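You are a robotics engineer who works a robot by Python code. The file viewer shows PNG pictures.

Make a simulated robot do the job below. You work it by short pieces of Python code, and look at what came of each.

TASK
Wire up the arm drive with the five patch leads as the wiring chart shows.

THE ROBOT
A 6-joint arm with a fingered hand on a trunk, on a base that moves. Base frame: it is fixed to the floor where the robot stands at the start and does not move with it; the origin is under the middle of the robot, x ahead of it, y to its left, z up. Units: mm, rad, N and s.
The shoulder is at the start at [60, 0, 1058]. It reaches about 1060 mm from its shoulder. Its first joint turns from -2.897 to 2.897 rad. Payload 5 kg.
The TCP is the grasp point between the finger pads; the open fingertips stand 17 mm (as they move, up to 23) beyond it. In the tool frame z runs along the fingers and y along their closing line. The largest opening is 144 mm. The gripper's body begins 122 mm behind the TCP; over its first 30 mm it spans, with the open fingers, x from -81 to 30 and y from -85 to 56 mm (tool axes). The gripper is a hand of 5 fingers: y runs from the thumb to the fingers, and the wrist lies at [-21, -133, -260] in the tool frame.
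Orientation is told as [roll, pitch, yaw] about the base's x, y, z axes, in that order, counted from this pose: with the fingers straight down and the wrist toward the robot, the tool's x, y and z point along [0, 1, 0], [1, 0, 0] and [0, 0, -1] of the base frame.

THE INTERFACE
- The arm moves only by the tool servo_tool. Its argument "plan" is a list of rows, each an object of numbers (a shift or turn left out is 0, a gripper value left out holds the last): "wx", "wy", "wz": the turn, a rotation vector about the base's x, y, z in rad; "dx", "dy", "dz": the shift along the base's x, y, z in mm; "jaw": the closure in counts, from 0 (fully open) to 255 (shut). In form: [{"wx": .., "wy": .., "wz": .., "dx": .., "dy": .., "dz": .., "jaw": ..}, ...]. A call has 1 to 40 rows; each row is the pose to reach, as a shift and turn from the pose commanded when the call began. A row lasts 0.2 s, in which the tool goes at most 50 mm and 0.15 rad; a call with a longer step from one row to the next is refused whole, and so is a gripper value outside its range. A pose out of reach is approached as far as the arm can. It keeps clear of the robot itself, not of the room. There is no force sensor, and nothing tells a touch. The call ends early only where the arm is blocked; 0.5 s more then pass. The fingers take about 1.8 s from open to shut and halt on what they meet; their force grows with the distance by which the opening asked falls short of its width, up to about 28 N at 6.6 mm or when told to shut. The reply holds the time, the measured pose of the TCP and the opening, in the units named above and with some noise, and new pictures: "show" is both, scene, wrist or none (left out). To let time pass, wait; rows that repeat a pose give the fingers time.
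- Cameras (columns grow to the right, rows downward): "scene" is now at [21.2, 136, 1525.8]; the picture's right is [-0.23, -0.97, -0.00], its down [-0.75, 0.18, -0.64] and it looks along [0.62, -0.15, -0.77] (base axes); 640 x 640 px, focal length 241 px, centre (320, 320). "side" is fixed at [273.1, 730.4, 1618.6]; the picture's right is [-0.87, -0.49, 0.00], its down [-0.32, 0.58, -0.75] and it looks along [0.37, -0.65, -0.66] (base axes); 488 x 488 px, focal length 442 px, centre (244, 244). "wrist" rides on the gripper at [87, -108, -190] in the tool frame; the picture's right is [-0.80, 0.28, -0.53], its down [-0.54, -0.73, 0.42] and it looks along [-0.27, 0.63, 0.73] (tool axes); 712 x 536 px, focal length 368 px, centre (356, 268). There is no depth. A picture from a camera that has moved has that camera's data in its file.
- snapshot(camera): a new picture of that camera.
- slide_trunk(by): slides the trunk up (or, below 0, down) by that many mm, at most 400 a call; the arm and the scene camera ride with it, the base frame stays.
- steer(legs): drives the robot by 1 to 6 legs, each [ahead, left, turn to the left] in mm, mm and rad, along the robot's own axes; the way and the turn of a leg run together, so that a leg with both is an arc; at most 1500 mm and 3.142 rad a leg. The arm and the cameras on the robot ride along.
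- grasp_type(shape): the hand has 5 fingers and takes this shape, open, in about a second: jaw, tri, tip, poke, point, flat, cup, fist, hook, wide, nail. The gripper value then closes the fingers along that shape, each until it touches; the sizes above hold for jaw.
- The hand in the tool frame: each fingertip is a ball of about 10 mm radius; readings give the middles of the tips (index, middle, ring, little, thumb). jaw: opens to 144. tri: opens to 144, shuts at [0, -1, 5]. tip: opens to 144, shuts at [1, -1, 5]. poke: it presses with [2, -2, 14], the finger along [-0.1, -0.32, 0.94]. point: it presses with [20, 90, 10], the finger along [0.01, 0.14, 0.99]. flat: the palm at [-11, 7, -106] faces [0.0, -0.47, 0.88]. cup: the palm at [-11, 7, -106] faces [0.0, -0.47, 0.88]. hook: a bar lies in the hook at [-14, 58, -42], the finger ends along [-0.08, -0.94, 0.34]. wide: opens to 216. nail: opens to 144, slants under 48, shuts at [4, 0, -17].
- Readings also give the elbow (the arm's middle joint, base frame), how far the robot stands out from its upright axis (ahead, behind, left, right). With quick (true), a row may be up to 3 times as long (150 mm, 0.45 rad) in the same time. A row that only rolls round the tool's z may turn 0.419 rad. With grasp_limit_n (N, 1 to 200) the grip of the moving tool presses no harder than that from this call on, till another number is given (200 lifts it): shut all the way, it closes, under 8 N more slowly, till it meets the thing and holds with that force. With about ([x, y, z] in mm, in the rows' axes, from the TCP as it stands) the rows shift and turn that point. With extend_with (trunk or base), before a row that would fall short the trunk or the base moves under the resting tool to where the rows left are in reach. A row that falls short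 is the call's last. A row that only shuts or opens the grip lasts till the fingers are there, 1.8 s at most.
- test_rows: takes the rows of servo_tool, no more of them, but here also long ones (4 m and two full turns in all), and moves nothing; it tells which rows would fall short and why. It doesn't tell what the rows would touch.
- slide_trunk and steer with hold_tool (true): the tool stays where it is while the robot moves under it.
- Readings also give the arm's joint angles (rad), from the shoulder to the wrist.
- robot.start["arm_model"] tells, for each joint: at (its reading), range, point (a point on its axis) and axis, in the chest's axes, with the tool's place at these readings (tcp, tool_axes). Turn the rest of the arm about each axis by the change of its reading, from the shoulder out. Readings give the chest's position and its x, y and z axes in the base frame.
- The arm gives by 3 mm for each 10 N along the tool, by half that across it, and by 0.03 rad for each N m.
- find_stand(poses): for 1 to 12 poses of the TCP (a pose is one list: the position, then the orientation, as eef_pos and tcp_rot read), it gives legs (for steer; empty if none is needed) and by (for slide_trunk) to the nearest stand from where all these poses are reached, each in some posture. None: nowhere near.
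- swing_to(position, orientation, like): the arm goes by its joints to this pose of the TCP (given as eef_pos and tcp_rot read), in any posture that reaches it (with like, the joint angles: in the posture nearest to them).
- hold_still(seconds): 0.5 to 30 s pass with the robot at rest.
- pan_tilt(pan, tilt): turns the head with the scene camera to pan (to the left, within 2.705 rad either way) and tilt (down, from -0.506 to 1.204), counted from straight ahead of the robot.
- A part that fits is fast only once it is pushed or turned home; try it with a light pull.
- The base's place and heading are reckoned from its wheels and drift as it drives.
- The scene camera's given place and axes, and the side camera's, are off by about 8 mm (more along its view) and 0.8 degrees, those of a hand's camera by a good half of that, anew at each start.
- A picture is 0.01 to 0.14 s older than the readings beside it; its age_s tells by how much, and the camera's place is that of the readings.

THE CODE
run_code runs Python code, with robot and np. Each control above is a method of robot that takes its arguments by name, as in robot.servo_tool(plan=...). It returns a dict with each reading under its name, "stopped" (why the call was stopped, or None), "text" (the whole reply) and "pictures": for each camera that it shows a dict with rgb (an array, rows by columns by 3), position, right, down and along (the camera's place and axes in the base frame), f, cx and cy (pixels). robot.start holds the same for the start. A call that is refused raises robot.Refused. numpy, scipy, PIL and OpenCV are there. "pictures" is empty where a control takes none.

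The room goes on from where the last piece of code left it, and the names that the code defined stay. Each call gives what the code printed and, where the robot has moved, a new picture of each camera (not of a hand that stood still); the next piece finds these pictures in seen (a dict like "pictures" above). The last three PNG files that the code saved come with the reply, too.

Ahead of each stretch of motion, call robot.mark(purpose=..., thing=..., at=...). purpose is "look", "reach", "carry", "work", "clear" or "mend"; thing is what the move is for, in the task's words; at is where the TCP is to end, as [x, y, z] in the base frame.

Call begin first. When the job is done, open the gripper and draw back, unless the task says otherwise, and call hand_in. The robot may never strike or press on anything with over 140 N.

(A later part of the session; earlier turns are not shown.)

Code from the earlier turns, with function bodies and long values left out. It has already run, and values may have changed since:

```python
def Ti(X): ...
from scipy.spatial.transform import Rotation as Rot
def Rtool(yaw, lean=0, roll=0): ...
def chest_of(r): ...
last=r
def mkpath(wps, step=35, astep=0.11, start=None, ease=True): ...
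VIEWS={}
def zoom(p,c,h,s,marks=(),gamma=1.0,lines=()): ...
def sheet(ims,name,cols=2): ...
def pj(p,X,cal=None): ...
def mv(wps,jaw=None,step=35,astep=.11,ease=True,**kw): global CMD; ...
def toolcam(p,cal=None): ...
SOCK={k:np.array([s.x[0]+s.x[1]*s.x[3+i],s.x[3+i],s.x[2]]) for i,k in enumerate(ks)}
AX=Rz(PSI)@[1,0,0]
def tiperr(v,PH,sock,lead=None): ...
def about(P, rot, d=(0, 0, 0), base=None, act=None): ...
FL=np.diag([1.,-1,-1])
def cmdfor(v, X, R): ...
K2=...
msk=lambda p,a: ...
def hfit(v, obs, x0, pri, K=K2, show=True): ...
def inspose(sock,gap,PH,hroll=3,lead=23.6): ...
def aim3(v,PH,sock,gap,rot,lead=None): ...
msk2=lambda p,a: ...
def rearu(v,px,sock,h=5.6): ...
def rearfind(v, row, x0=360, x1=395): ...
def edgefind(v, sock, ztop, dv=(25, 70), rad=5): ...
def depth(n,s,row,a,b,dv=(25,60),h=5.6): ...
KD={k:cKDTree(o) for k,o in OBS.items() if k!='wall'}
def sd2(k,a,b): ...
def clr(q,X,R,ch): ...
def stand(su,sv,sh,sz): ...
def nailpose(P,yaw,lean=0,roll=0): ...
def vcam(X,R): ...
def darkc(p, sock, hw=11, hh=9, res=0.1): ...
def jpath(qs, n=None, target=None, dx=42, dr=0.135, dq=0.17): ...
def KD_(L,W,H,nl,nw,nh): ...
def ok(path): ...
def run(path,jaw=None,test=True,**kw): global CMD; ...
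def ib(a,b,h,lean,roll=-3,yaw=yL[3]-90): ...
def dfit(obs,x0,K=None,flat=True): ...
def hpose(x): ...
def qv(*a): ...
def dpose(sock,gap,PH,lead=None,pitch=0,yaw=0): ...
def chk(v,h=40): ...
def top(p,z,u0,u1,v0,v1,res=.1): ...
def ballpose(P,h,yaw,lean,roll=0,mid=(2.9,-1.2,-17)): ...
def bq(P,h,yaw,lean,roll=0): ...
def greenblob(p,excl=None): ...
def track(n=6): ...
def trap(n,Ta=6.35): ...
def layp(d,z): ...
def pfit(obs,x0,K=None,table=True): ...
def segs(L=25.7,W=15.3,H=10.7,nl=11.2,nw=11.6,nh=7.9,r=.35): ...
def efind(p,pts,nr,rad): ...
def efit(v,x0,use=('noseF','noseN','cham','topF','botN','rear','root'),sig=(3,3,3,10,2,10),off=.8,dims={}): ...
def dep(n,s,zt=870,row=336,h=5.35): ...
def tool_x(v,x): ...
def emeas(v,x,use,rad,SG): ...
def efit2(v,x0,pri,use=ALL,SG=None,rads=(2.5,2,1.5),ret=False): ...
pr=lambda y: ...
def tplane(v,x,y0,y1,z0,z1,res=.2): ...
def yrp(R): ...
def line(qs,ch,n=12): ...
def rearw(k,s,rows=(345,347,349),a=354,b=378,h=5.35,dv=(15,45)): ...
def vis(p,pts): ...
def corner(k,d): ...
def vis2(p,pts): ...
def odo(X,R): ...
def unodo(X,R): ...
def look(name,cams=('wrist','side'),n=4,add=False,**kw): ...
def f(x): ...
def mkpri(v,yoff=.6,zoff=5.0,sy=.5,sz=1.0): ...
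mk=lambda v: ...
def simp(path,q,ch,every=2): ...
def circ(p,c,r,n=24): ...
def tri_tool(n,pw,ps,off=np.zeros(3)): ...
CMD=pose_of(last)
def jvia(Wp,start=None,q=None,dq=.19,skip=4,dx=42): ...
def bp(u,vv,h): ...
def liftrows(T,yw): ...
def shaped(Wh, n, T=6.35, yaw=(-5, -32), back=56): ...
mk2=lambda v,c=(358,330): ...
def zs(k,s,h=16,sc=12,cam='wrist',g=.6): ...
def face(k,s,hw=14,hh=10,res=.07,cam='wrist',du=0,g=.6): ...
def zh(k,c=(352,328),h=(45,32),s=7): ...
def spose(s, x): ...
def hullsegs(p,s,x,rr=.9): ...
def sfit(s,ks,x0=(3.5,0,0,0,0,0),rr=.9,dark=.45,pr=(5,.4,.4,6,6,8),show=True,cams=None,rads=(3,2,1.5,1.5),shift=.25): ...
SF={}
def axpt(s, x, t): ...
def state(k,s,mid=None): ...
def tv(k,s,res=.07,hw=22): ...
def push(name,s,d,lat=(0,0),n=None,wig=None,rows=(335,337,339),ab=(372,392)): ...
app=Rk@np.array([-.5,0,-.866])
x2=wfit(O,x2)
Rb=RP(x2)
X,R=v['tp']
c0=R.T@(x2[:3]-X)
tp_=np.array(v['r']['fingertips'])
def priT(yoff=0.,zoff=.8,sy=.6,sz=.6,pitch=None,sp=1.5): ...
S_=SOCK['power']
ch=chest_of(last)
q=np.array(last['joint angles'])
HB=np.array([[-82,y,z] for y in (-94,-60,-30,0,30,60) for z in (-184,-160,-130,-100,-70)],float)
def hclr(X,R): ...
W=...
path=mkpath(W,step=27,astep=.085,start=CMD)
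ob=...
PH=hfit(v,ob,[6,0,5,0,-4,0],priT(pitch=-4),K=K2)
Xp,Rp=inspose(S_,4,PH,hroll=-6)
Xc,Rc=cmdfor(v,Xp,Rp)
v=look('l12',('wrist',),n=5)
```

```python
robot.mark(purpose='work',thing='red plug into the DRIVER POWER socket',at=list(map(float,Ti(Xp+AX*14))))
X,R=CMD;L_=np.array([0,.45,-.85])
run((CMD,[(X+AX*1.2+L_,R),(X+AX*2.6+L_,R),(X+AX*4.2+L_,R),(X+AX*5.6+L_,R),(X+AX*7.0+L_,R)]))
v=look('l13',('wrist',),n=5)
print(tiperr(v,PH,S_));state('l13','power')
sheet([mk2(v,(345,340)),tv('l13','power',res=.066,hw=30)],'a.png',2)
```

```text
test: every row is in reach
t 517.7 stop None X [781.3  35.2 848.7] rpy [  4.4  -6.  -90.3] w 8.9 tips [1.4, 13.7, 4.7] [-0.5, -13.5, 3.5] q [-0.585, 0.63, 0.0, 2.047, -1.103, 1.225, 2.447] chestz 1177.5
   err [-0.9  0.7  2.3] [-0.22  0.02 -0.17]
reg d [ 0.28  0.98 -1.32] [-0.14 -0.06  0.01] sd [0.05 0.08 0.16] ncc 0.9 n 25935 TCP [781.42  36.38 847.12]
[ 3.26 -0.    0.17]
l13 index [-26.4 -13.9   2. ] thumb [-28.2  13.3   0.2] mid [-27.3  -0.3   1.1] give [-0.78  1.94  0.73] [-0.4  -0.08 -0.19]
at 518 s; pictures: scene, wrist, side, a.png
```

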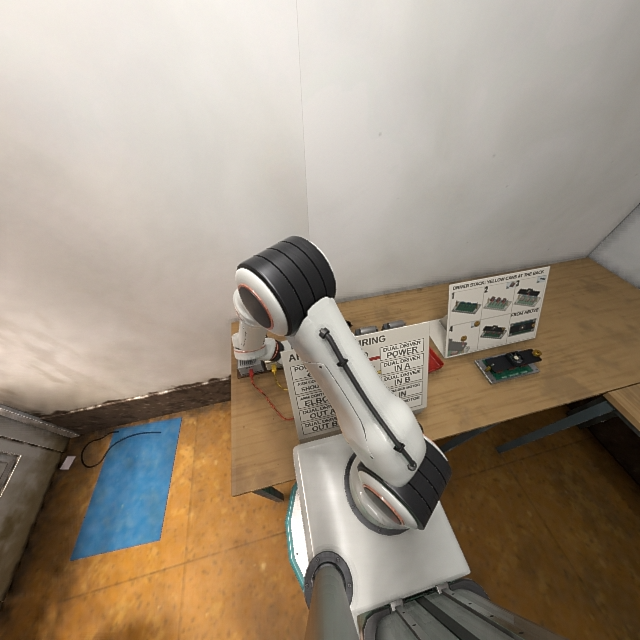

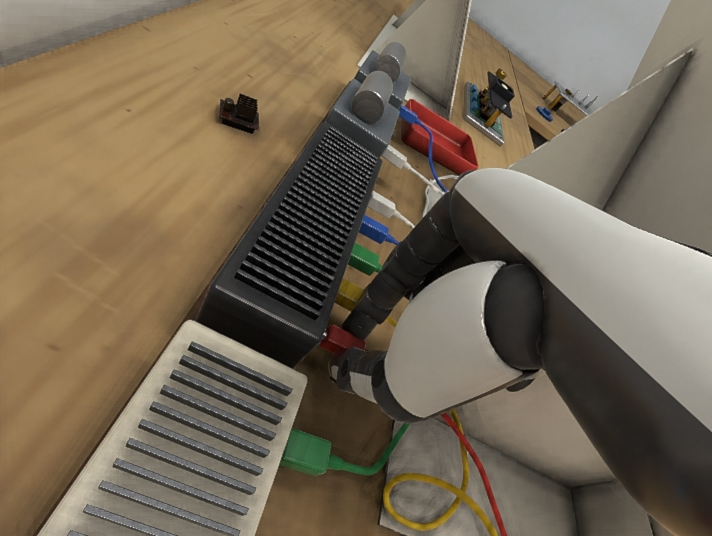

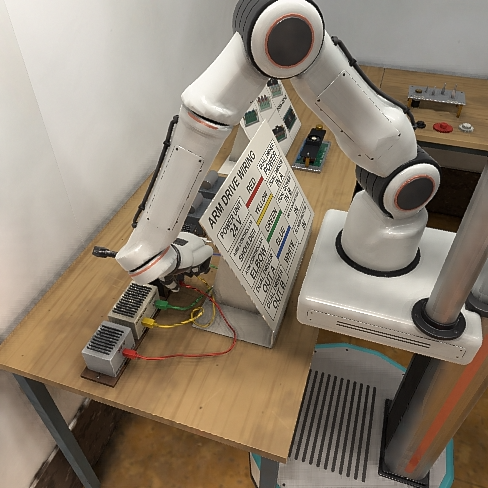

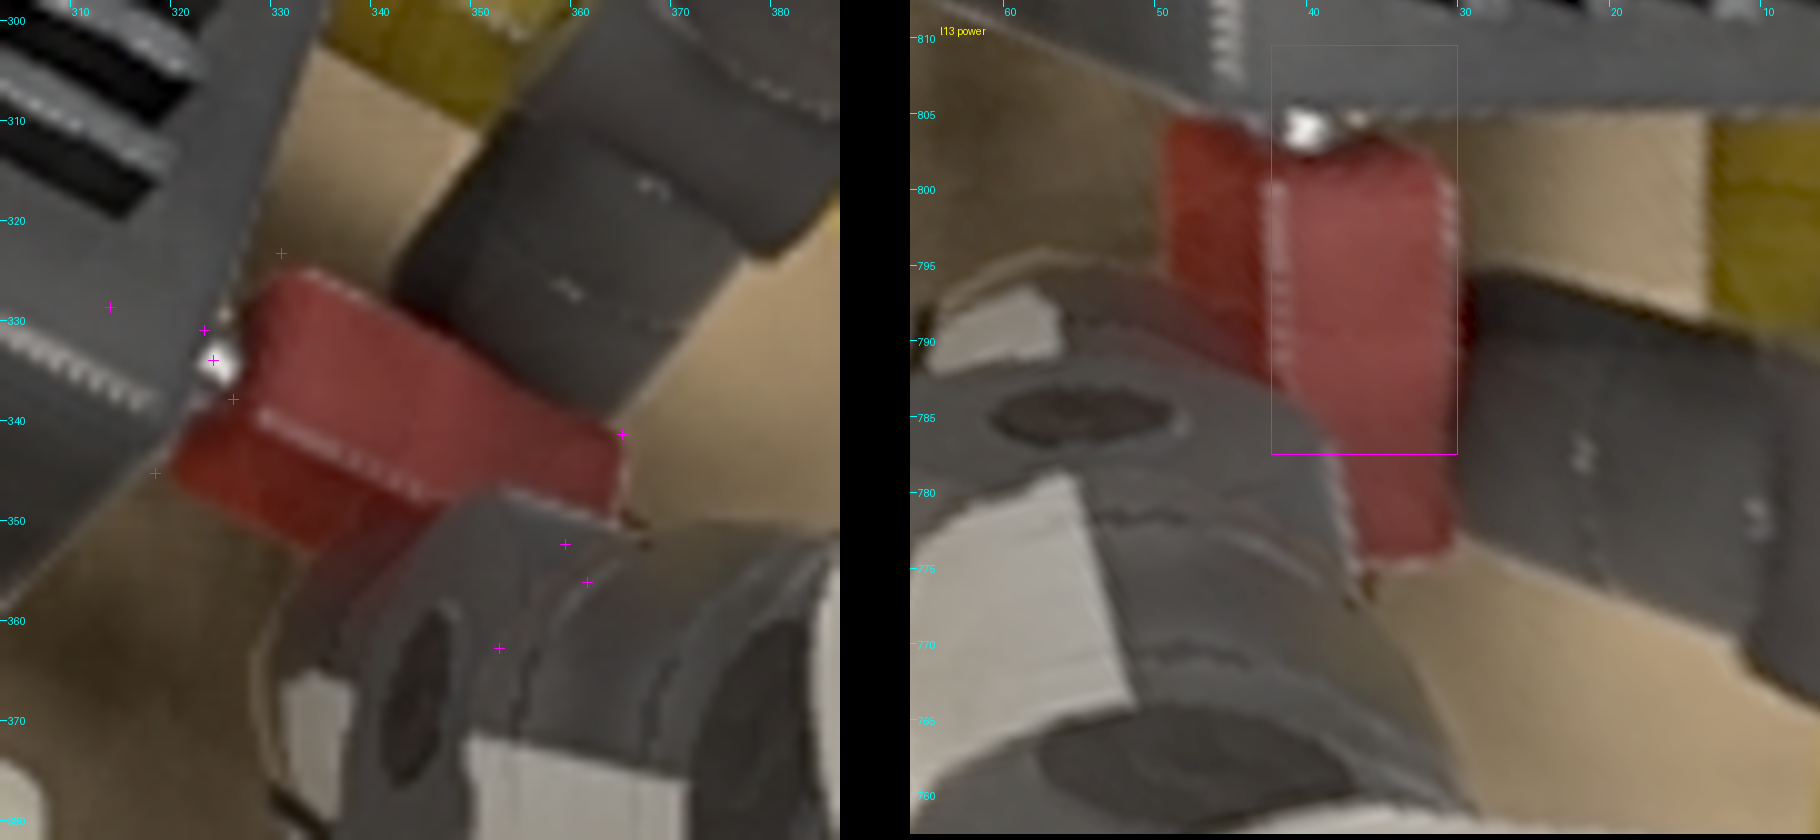

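```python
X,R=CMD
run((CMD,[(X+AX*d_+[0,.4*min(1,d_/3),0],R) for d_ in (1.5,3.2,5,6.8,8.6)]),grasp_limit_n=200)
v=look('l14',('wrist',),n=5);state('l14','power')
rearw('l14','power',rows=(344,346,348),a=358,b=376,h=6.15,dv=(-40,-15))
sheet([tv('l13','power',res=.066,hw=30),tv('l14','power',res=.066,hw=30)],'a.png',2)
```

```text
test: every row is in reach
t 519.0 stop None X [786.  34. 848.] rpy [  4.2  -6.2 -90.6] w 8.3 tips [2.9, 14.0, 5.5] [-2.0, -13.1, 2.5] q [-0.576, 0.639, 0.0, 2.028, -1.105, 1.237, 2.428] chestz 1178.9
   err [-4.8 -0.9  1.6] [-0.44  0.13 -0.52]
reg d [-0.59  1.12 -0.37] [-0.12 -0.   -0.01] sd [0.04 0.07 0.15] ncc 0.91 n 26658 TCP [785.44  34.96 848.28]
l14 index [-20.9 -15.7   2.6] thumb [-25.7  11.6   2.2] mid [-23.3  -2.1   2.4] give [-5.37  0.04  1.88] [-0.56  0.22 -0.47]
l14 rear [31.1, 31.25, 32.26] TCP [-24.06  -1.18   6.29] give [-5.37  0.04  1.88] edge (-1.48, 0.42)
at 519 s; pictures: scene, wrist, side, a.png
```

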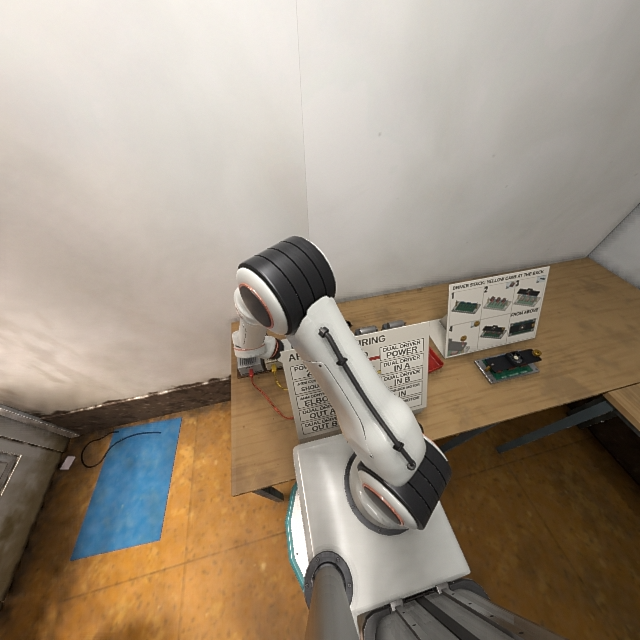

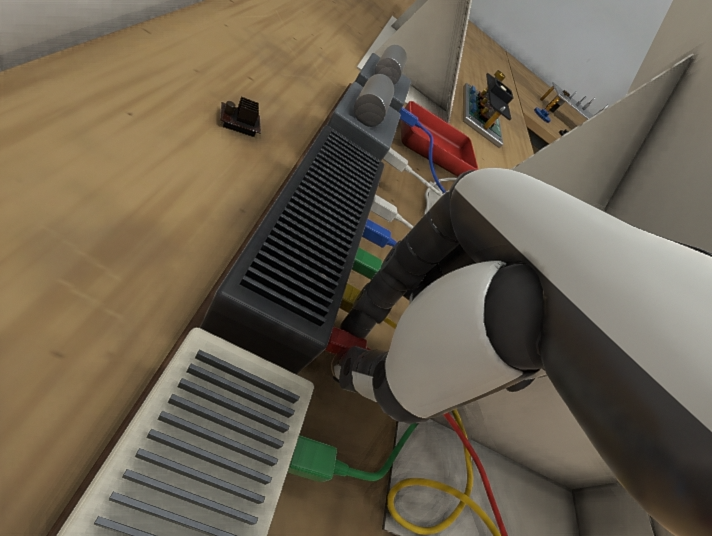

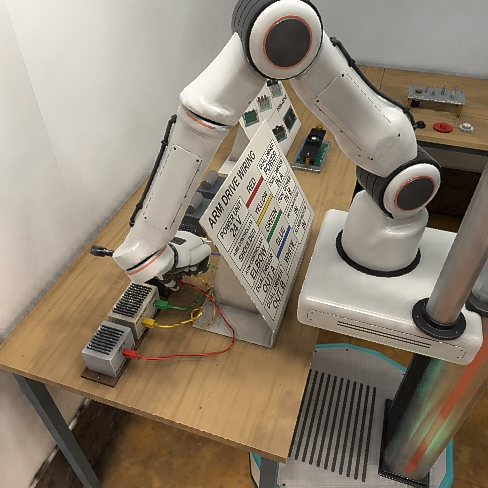

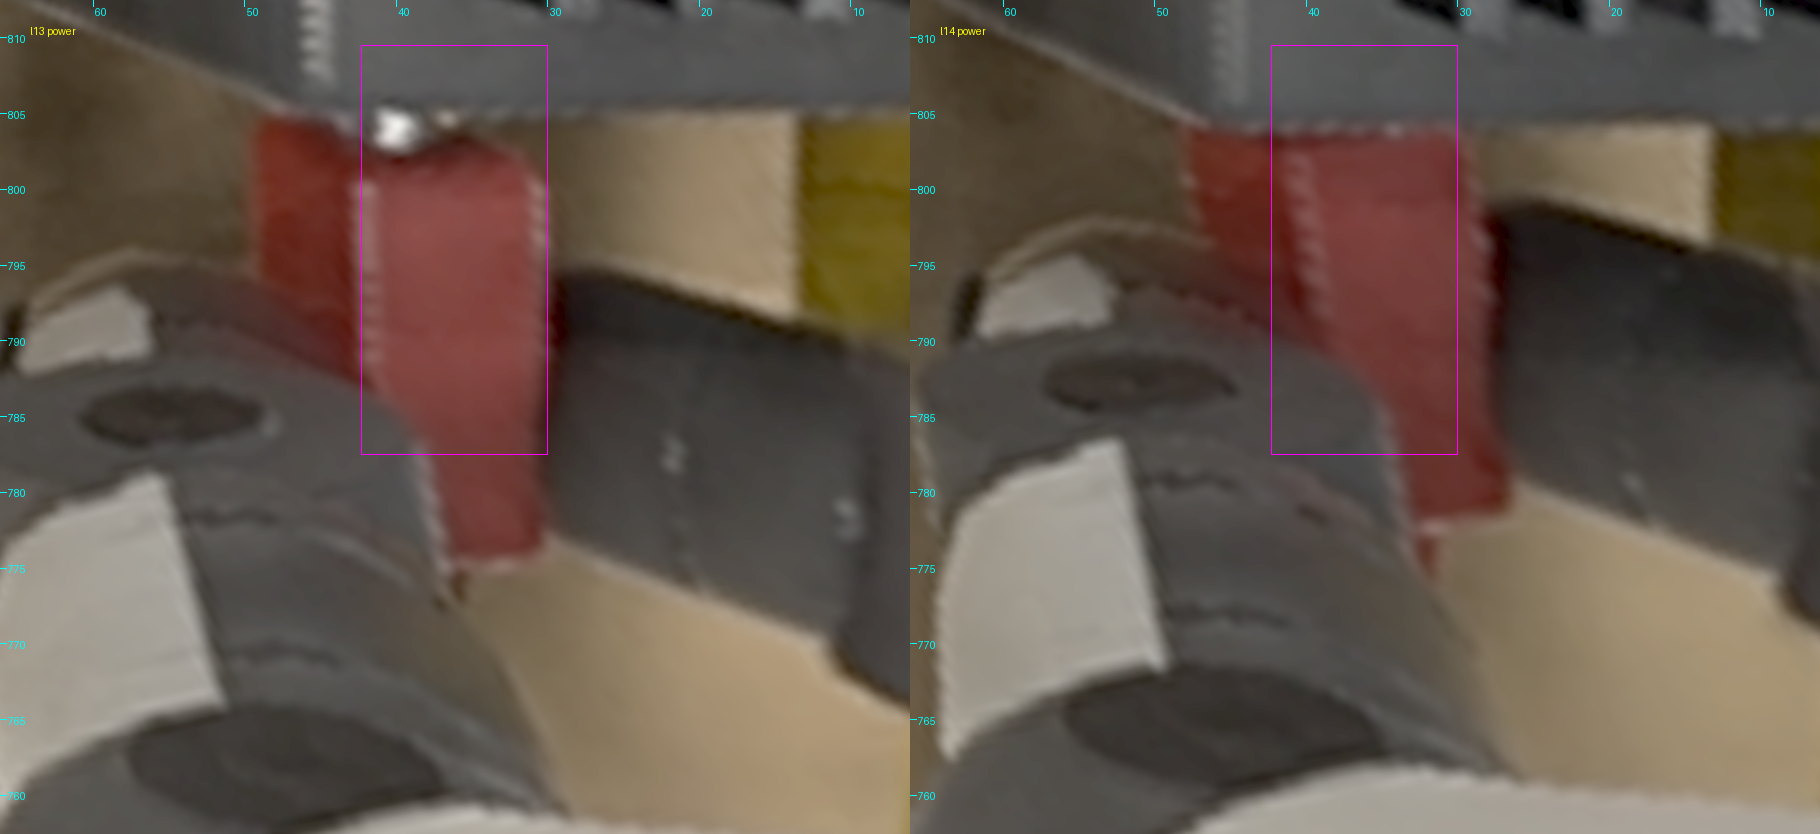

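```python
def pinch(v):
    X,R=v['tp'];ft=np.array(v['r']['fingertips']);return X+R@((ft[0]+ft[4])/2)
P=pinch(v);Xa=v['tp'][0]
W=[about(P,(0,0,-a),AX*f_+[0,.9*a/8,-.7*a/8],act=Xa) for a,f_ in ((2.7,0),(5.4,0.3),(8,1.0),(8,2.2),(8,3.2))]
run((CMD,W))
v=look('l15',('wrist',),n=5);state('l15','power')
rearw('l15','power',rows=(344,346,348),a=358,b=376,h=6.15,dv=(-40,-15))
sheet([tv('l14','power',res=.066,hw=30),tv('l15','power',res=.066,hw=30)],'a.png',2)
```

```text
test: every row is in reach
t 520.5 stop None X [789.4  36.7 847.7] rpy [  4.2  -5.8 -98.3] w 8.2 tips [2.9, 14.0, 5.5] [-2.0, -13.1, 2.5] q [-0.555, 0.677, 0.0, 1.95, -1.035, 1.312, 2.419] chestz 1178.9
   err [-4.7  0.8  2. ] [-0.08  0.14 -0.14]
reg d [-0.13  1.36 -1.28] [-0.14 -0.02 -0.03] sd [0.05 0.08 0.16] ncc 0.9 n 26636 TCP [789.54  37.07 846.8 ]
l15 index [-18.8 -13.9   1. ] thumb [-19.9  13.8   0.8] mid [-19.3  -0.    0.9] give [-4.6   1.12  1.1 ] [-0.27  0.17 -0.19]
l15 rear [26.73, 26.82, 28.0] TCP [-19.96   0.93   4.81] give [-4.6   1.12  1.1 ] edge (-1.69, 0.67)
at 520 s; pictures: scene, wrist, side, a.png
```

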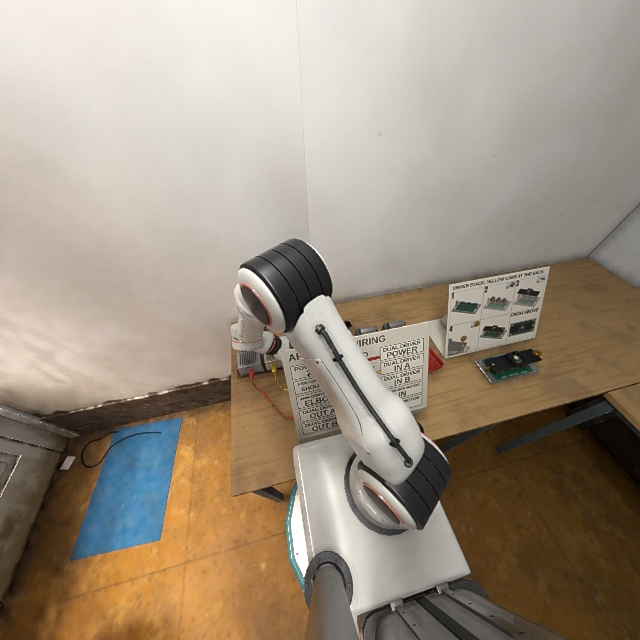

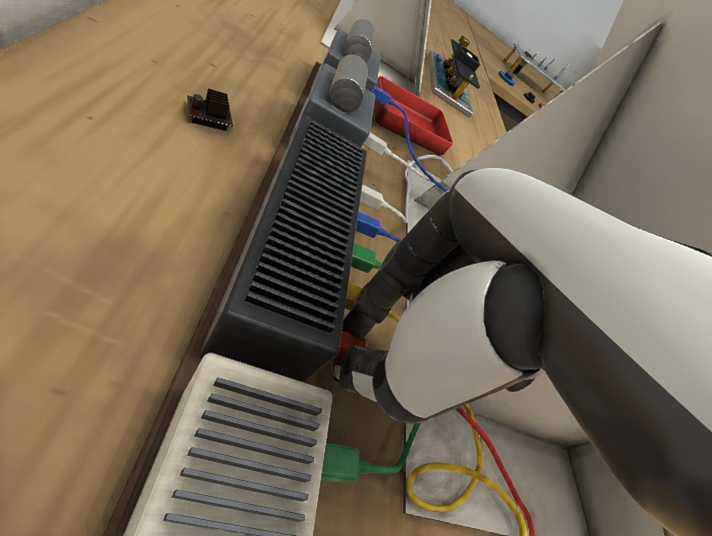

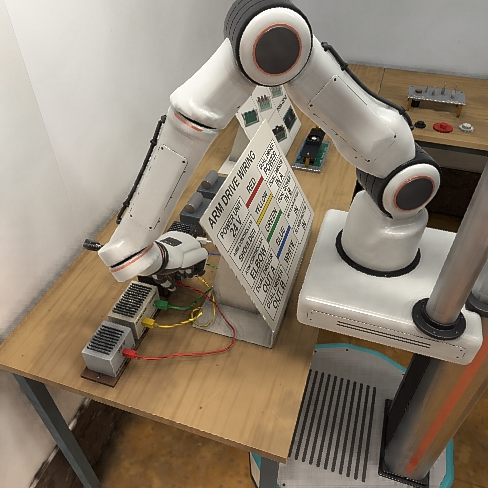

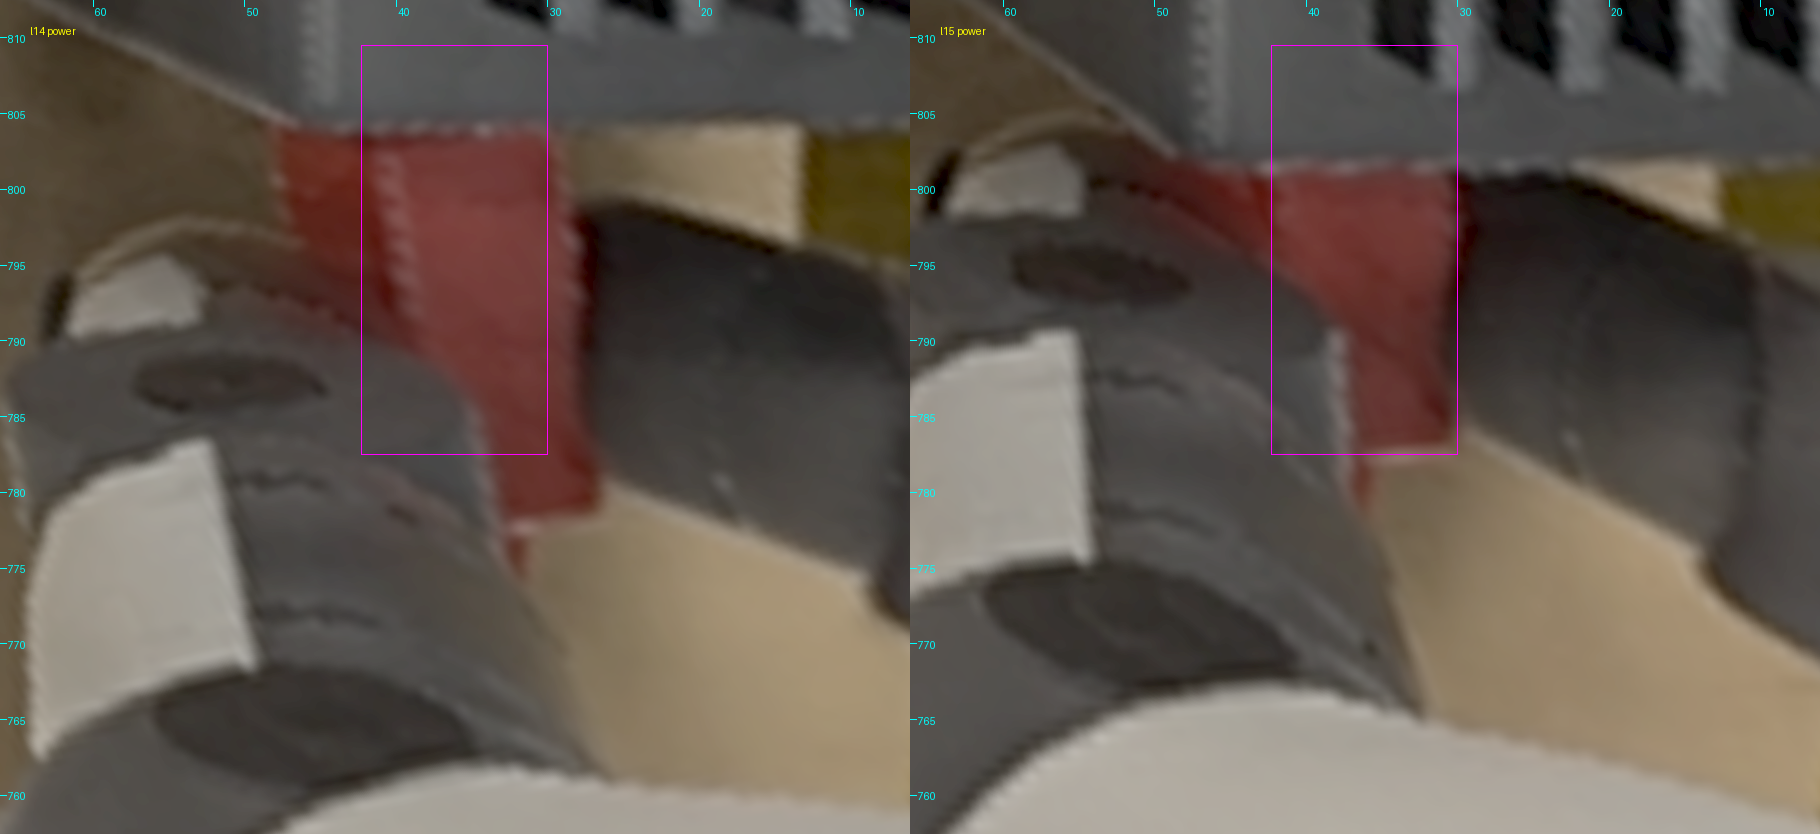

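```python
v=push('l16','power',2.2,(.2,-.2),n=2)
rearw('l16','power',rows=(344,345,346),a=358,b=376,h=6.15,dv=(-40,-15))
sheet([tv('l15','power',res=.066,hw=30),tv('l16','power',res=.066,hw=30)],'a.png',2)
```

```text
t 521.1 stop None X [790.3  36.8 847.9] rpy [  4.1  -6.  -98.3] w 8.3 tips [2.9, 14.0, 5.5] [-2.0, -13.1, 2.5] q [-0.555, 0.681, 0.0, 1.944, -1.035, 1.316, 2.414] chestz 1178.9
   err [-6.   0.6  2.4] [-0.23  0.34 -0.16]
reg d [-0.31  1.14 -1.11] [-0.08 -0.07  0.02] sd [0.05 0.08 0.15] ncc 0.9 n 26639 TCP [790.4   37.58 846.87]
l16 index [-17.9 -13.4   1.1] thumb [-19.1  14.3   0.9] mid [-18.5   0.5   1. ] give [-5.94  1.41  1.37] [-0.3   0.23 -0.18]
l16 rear [25.7, 25.73, 25.78] TCP [-19.1    1.44   4.88] give [-5.94  1.41  1.37] edge (-1.61, 0.7)
at 521 s; pictures: scene, wrist, side, a.png
```

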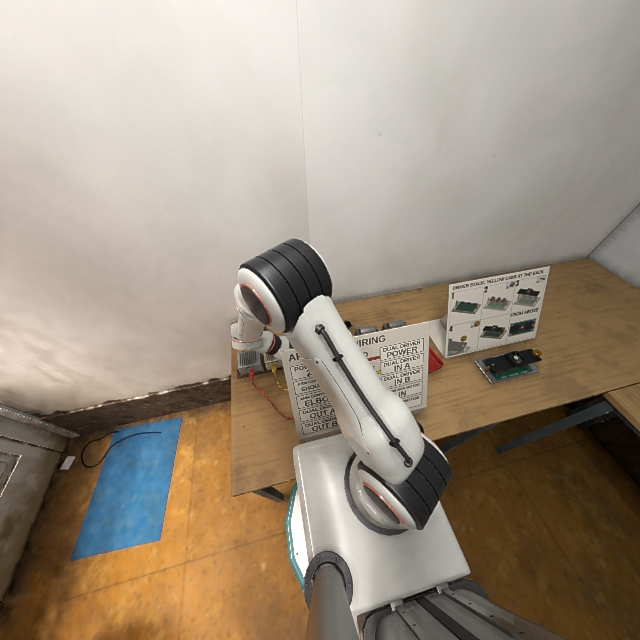

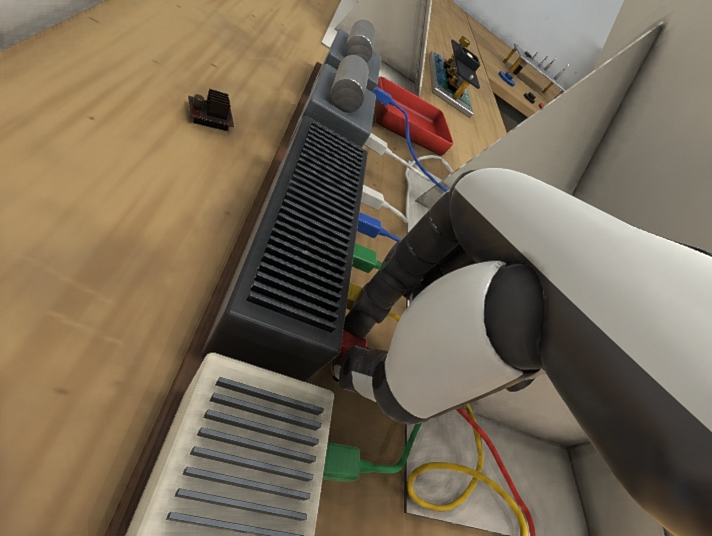

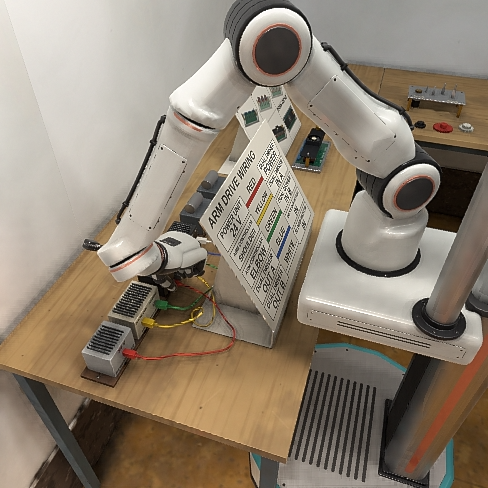

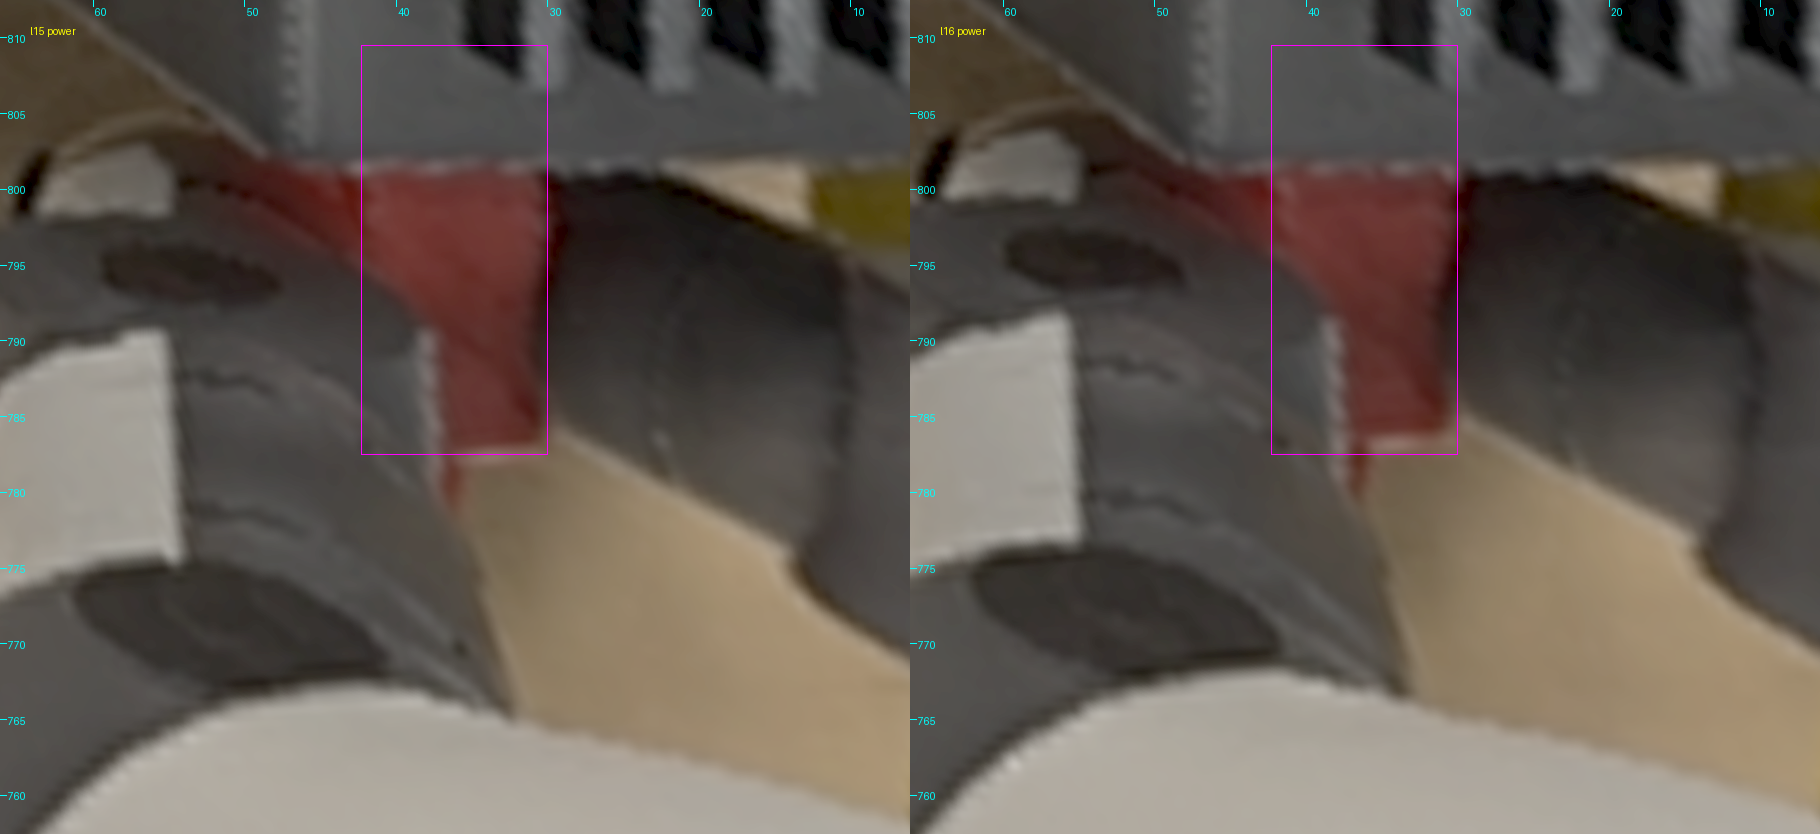

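```python
v=push('l17','power',1.8,(0,-.2),n=1,wig=[(0,1.2),(0.7,0),(0,-1.2),(-.7,0),(0,0)])
rearw('l17','power',rows=(344,345,346),a=358,b=376,h=6.15,dv=(-40,-15))
sheet([tv('l16','power',res=.066,hw=30),tv('l17','power',res=.066,hw=30)],'a.png',2)
```

```text
t 522.5 stop None X [791.1  36.3 848. ] rpy [  4.1  -5.8 -98.3] w 8.5 tips [2.9, 14.0, 5.5] [-2.7, -12.9, 2.6] q [-0.552, 0.682, 0.0, 1.939, -1.035, 1.319, 2.41] chestz 1178.9
   err [-7.1  0.1  2.7] [-0.06  0.31 -0.22]
reg d [ 0.19  0.67 -1.35] [-0.14 -0.01  0.04] sd [0.04 0.07 0.15] ncc 0.9 n 26717 TCP [791.9   36.99 846.84]
l17 index [-16.5 -14.    1.1] thumb [-18.3  13.6   0.7] mid [-17.4  -0.2   0.9] give [-6.24  0.8   1.54] [-0.29  0.31 -0.27]
l17 rear [25.63, 25.7, 25.82] TCP [-17.6    0.85   4.85] give [-6.24  0.8   1.54] edge (-1.6, 0.79)
at 523 s; pictures: scene, wrist, side, a.png
```

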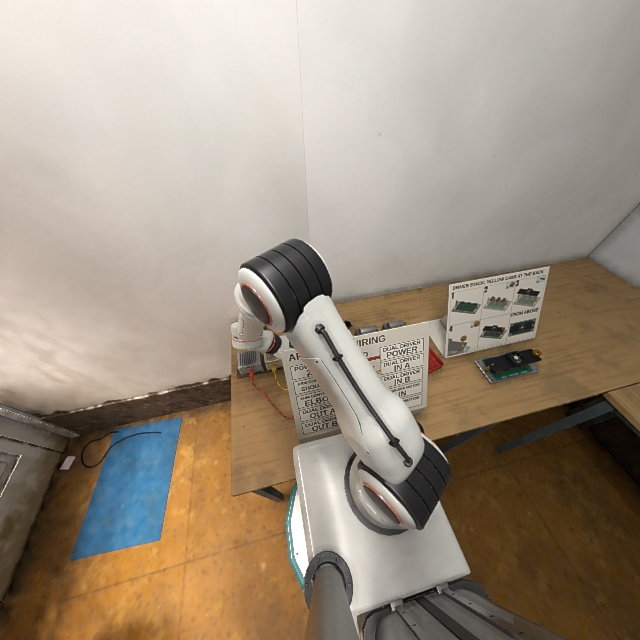

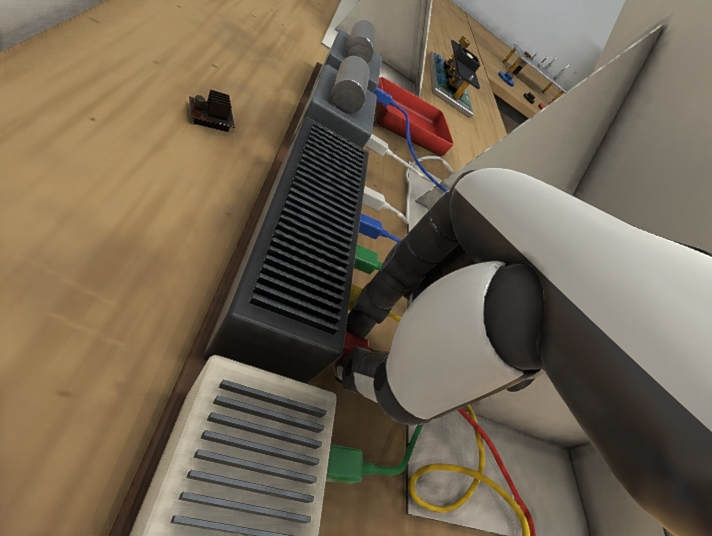

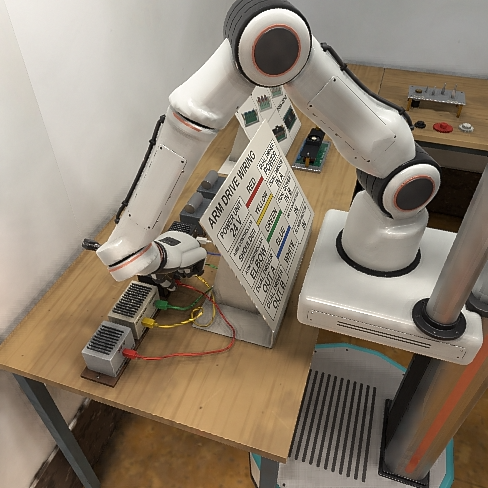

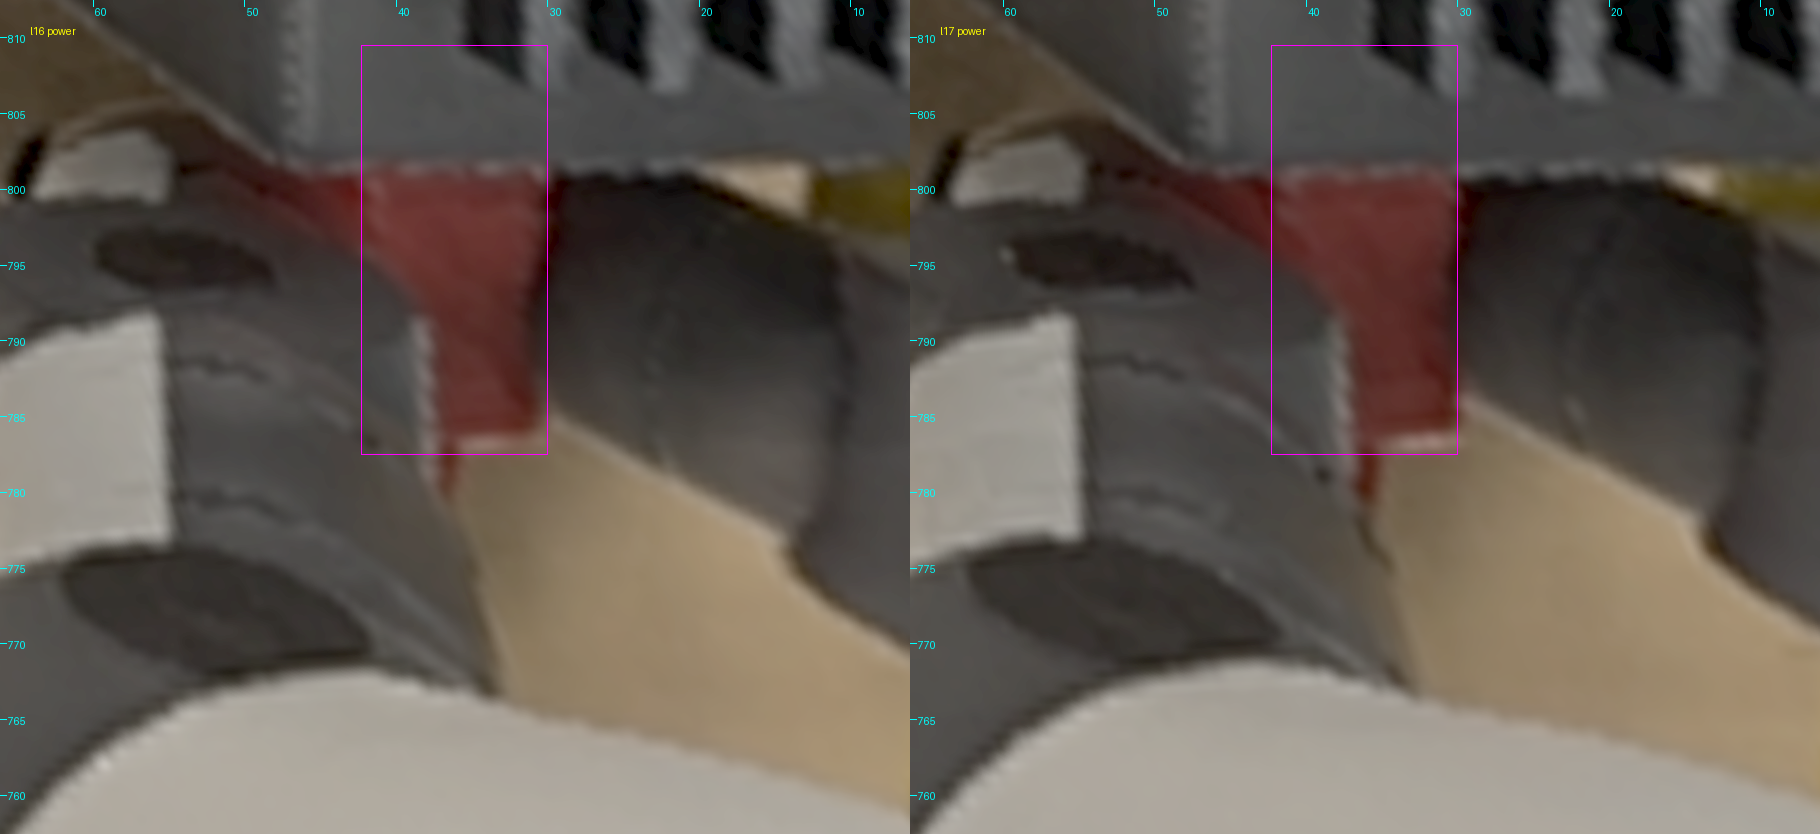

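```python
def pull(name,s,d=9.0,rot=4,lat=(0,0),n=4):
    P=pinch(v);Xa=v['tp'][0]
    run((CMD,[about(P,(0,0,rot*(i+1)/n),(-AX*d+[0,lat[0],lat[1]])*(i+1)/n,act=Xa) for i in range(n)]),test=False)
    w=look(name,('wrist',),n=5);state(name,s);return w
v=pull('l18','power',8.6,4,(-.5,.3))
rearw('l18','power',rows=(344,345,346),a=358,b=376,h=6.15,dv=(-40,-15))
sheet([tv('l17','power',res=.066,hw=30),tv('l18','power',res=.066,hw=30)],'a.png',2)
I=[]
for s,ks in [('elbow',['l11','l12','l14','k10','j17']),('inA',['l11','k9','k10','j0','l1'])]:
    SF[s],im=sfit(s,ks);I+=im
sheet(I,'b.png',5)
```

```text
t 523.6 stop None X [789.5  35.3 848.7] rpy [  4.4  -5.9 -94.3] w 8.4 tips [2.9, 13.9, 5.0] [-1.5, -13.7, 3.1] q [-0.565, 0.658, 0.0, 1.986, -1.068, 1.274, 2.423] chestz 1176.9
   err [ 0.1 -0.3  3.1] [-0.16  0.03 -0.12]
reg d [-0.39  1.1  -0.85] [-0.15 -0.02 -0.12] sd [0.04 0.07 0.14] ncc 0.9 n 27248 TCP [789.68  37.04 847.34]
l18 index [-17.7 -13.6   2.1] thumb [-20.   14.2   0.7] mid [-18.9   0.3   1.4] give [0.22 1.46 1.74] [-0.3   0.13 -0.33]
l18 rear [26.1, 26.04, 26.0] TCP [-19.82   0.9    5.35] give [0.22 1.46 1.74] edge (-1.41, 0.63)
elbow gap,dv,dz,yaw,pitch,roll [ 4.  -0.1  0.1  6.   3.1  1.3] sd [0.2 0.1 0.3 0.3 0.8 0.4] rear [-30.1  -3.6  -1.6] n 312 rms 0.74
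inA gap,dv,dz,yaw,pitch,roll [  2.9   0.1   1.1  -4.2  -3.3 -11.1] sd [0.1 0.3 0.3 1.  1.  1.7] rear [-29.1   2.    2.8] n 193 rms 0.93
at 524 s; pictures: scene, wrist, side, a.png, b.png
```

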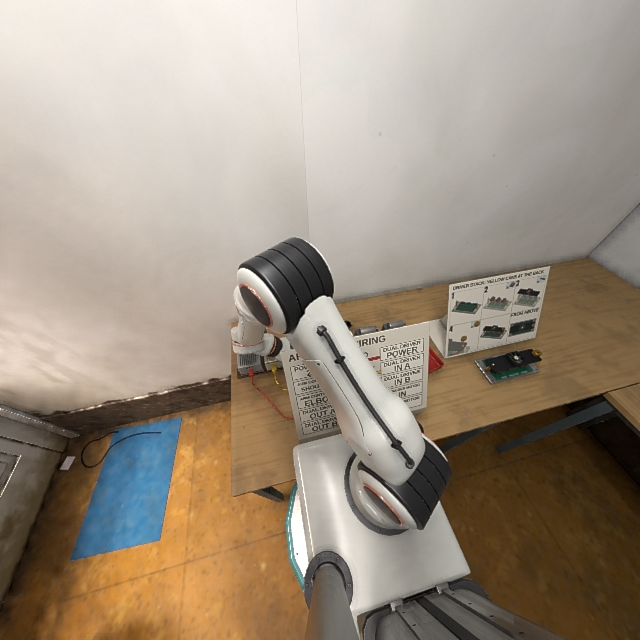

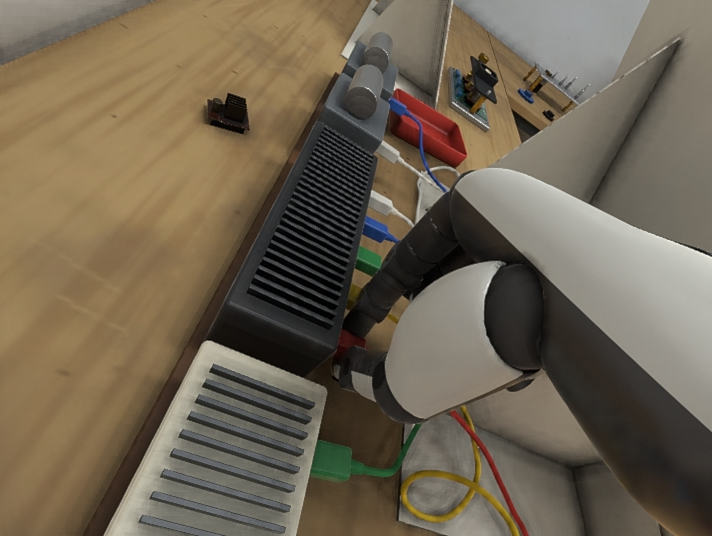

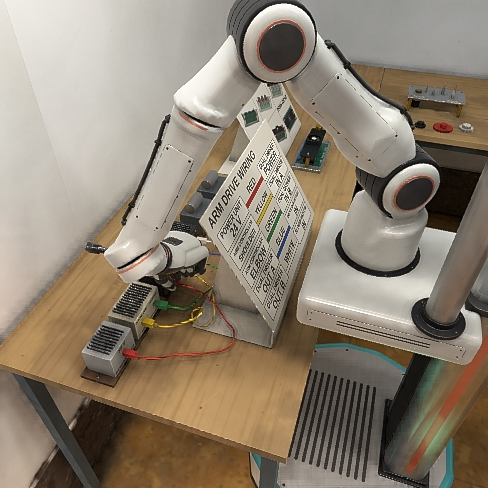

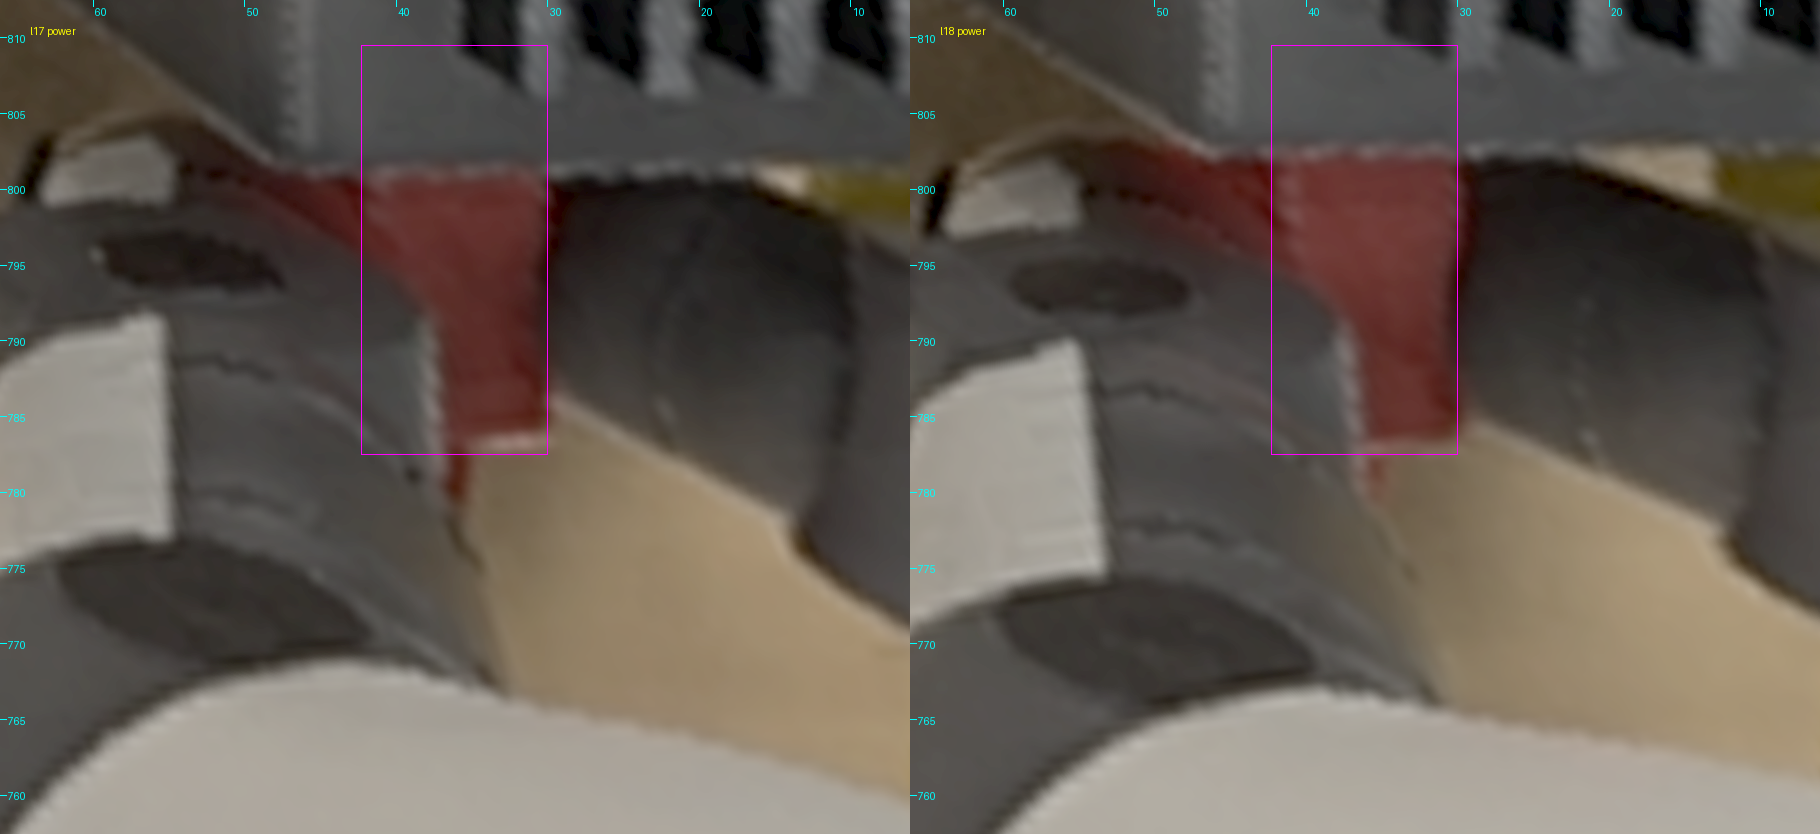

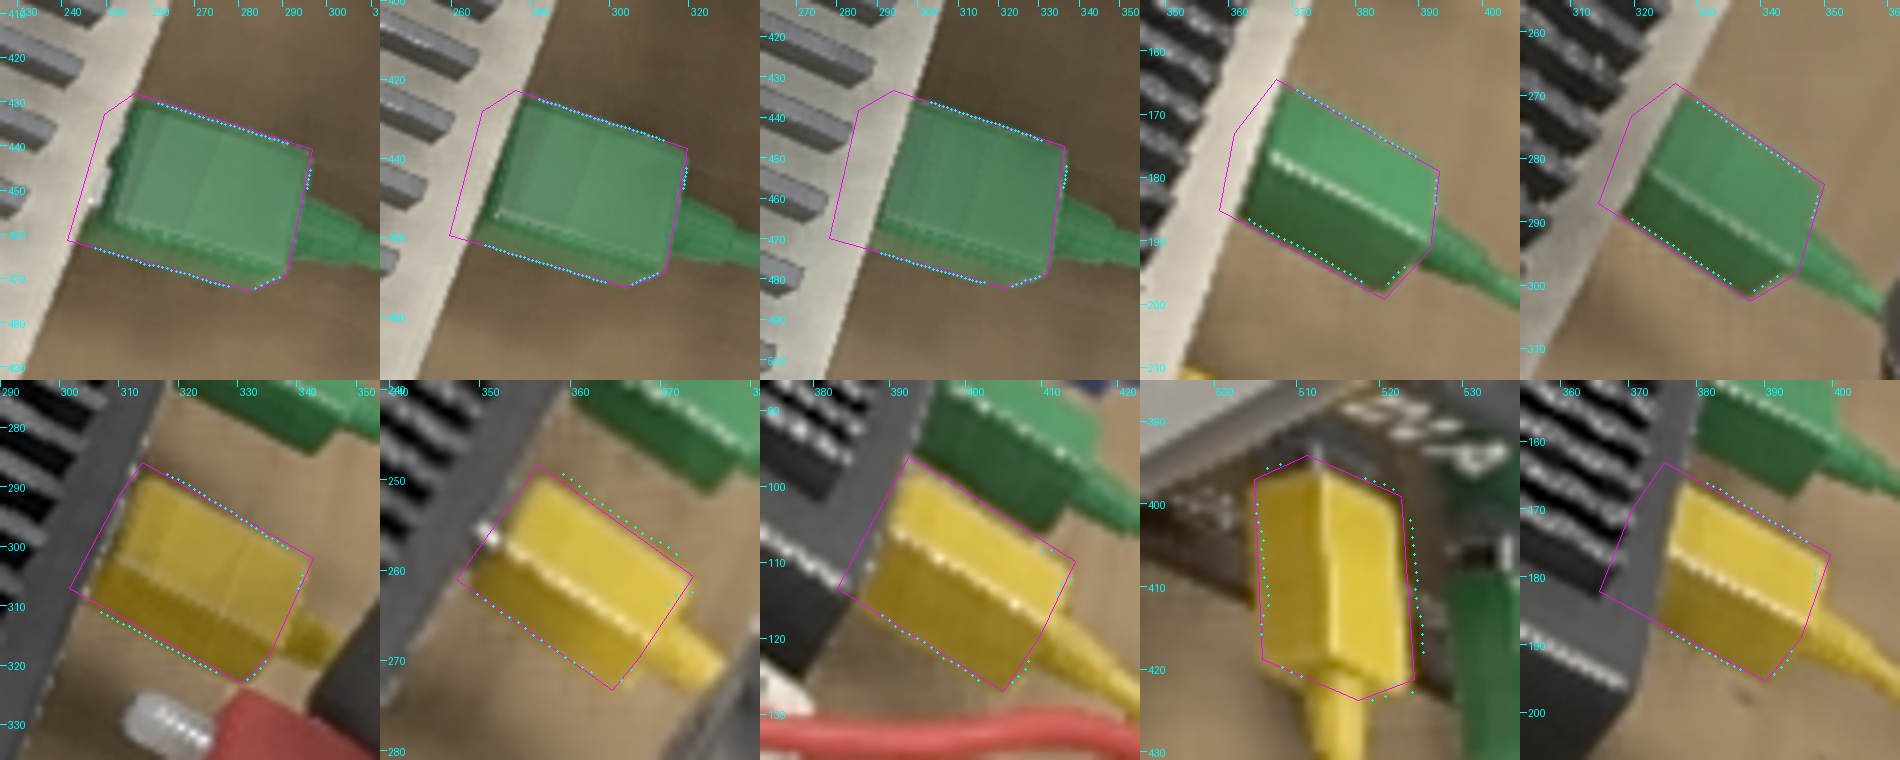

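```python
w=VIEWS['l17'];zoom(w['wrist'],(365,345),55,10,gamma=.55,marks=[pj(toolcam(w['wrist']),w['r']['fingertips'][i]) for i in (0,4)]).save('a.png')
```

```text
at 524 s; pictures: a.png
```

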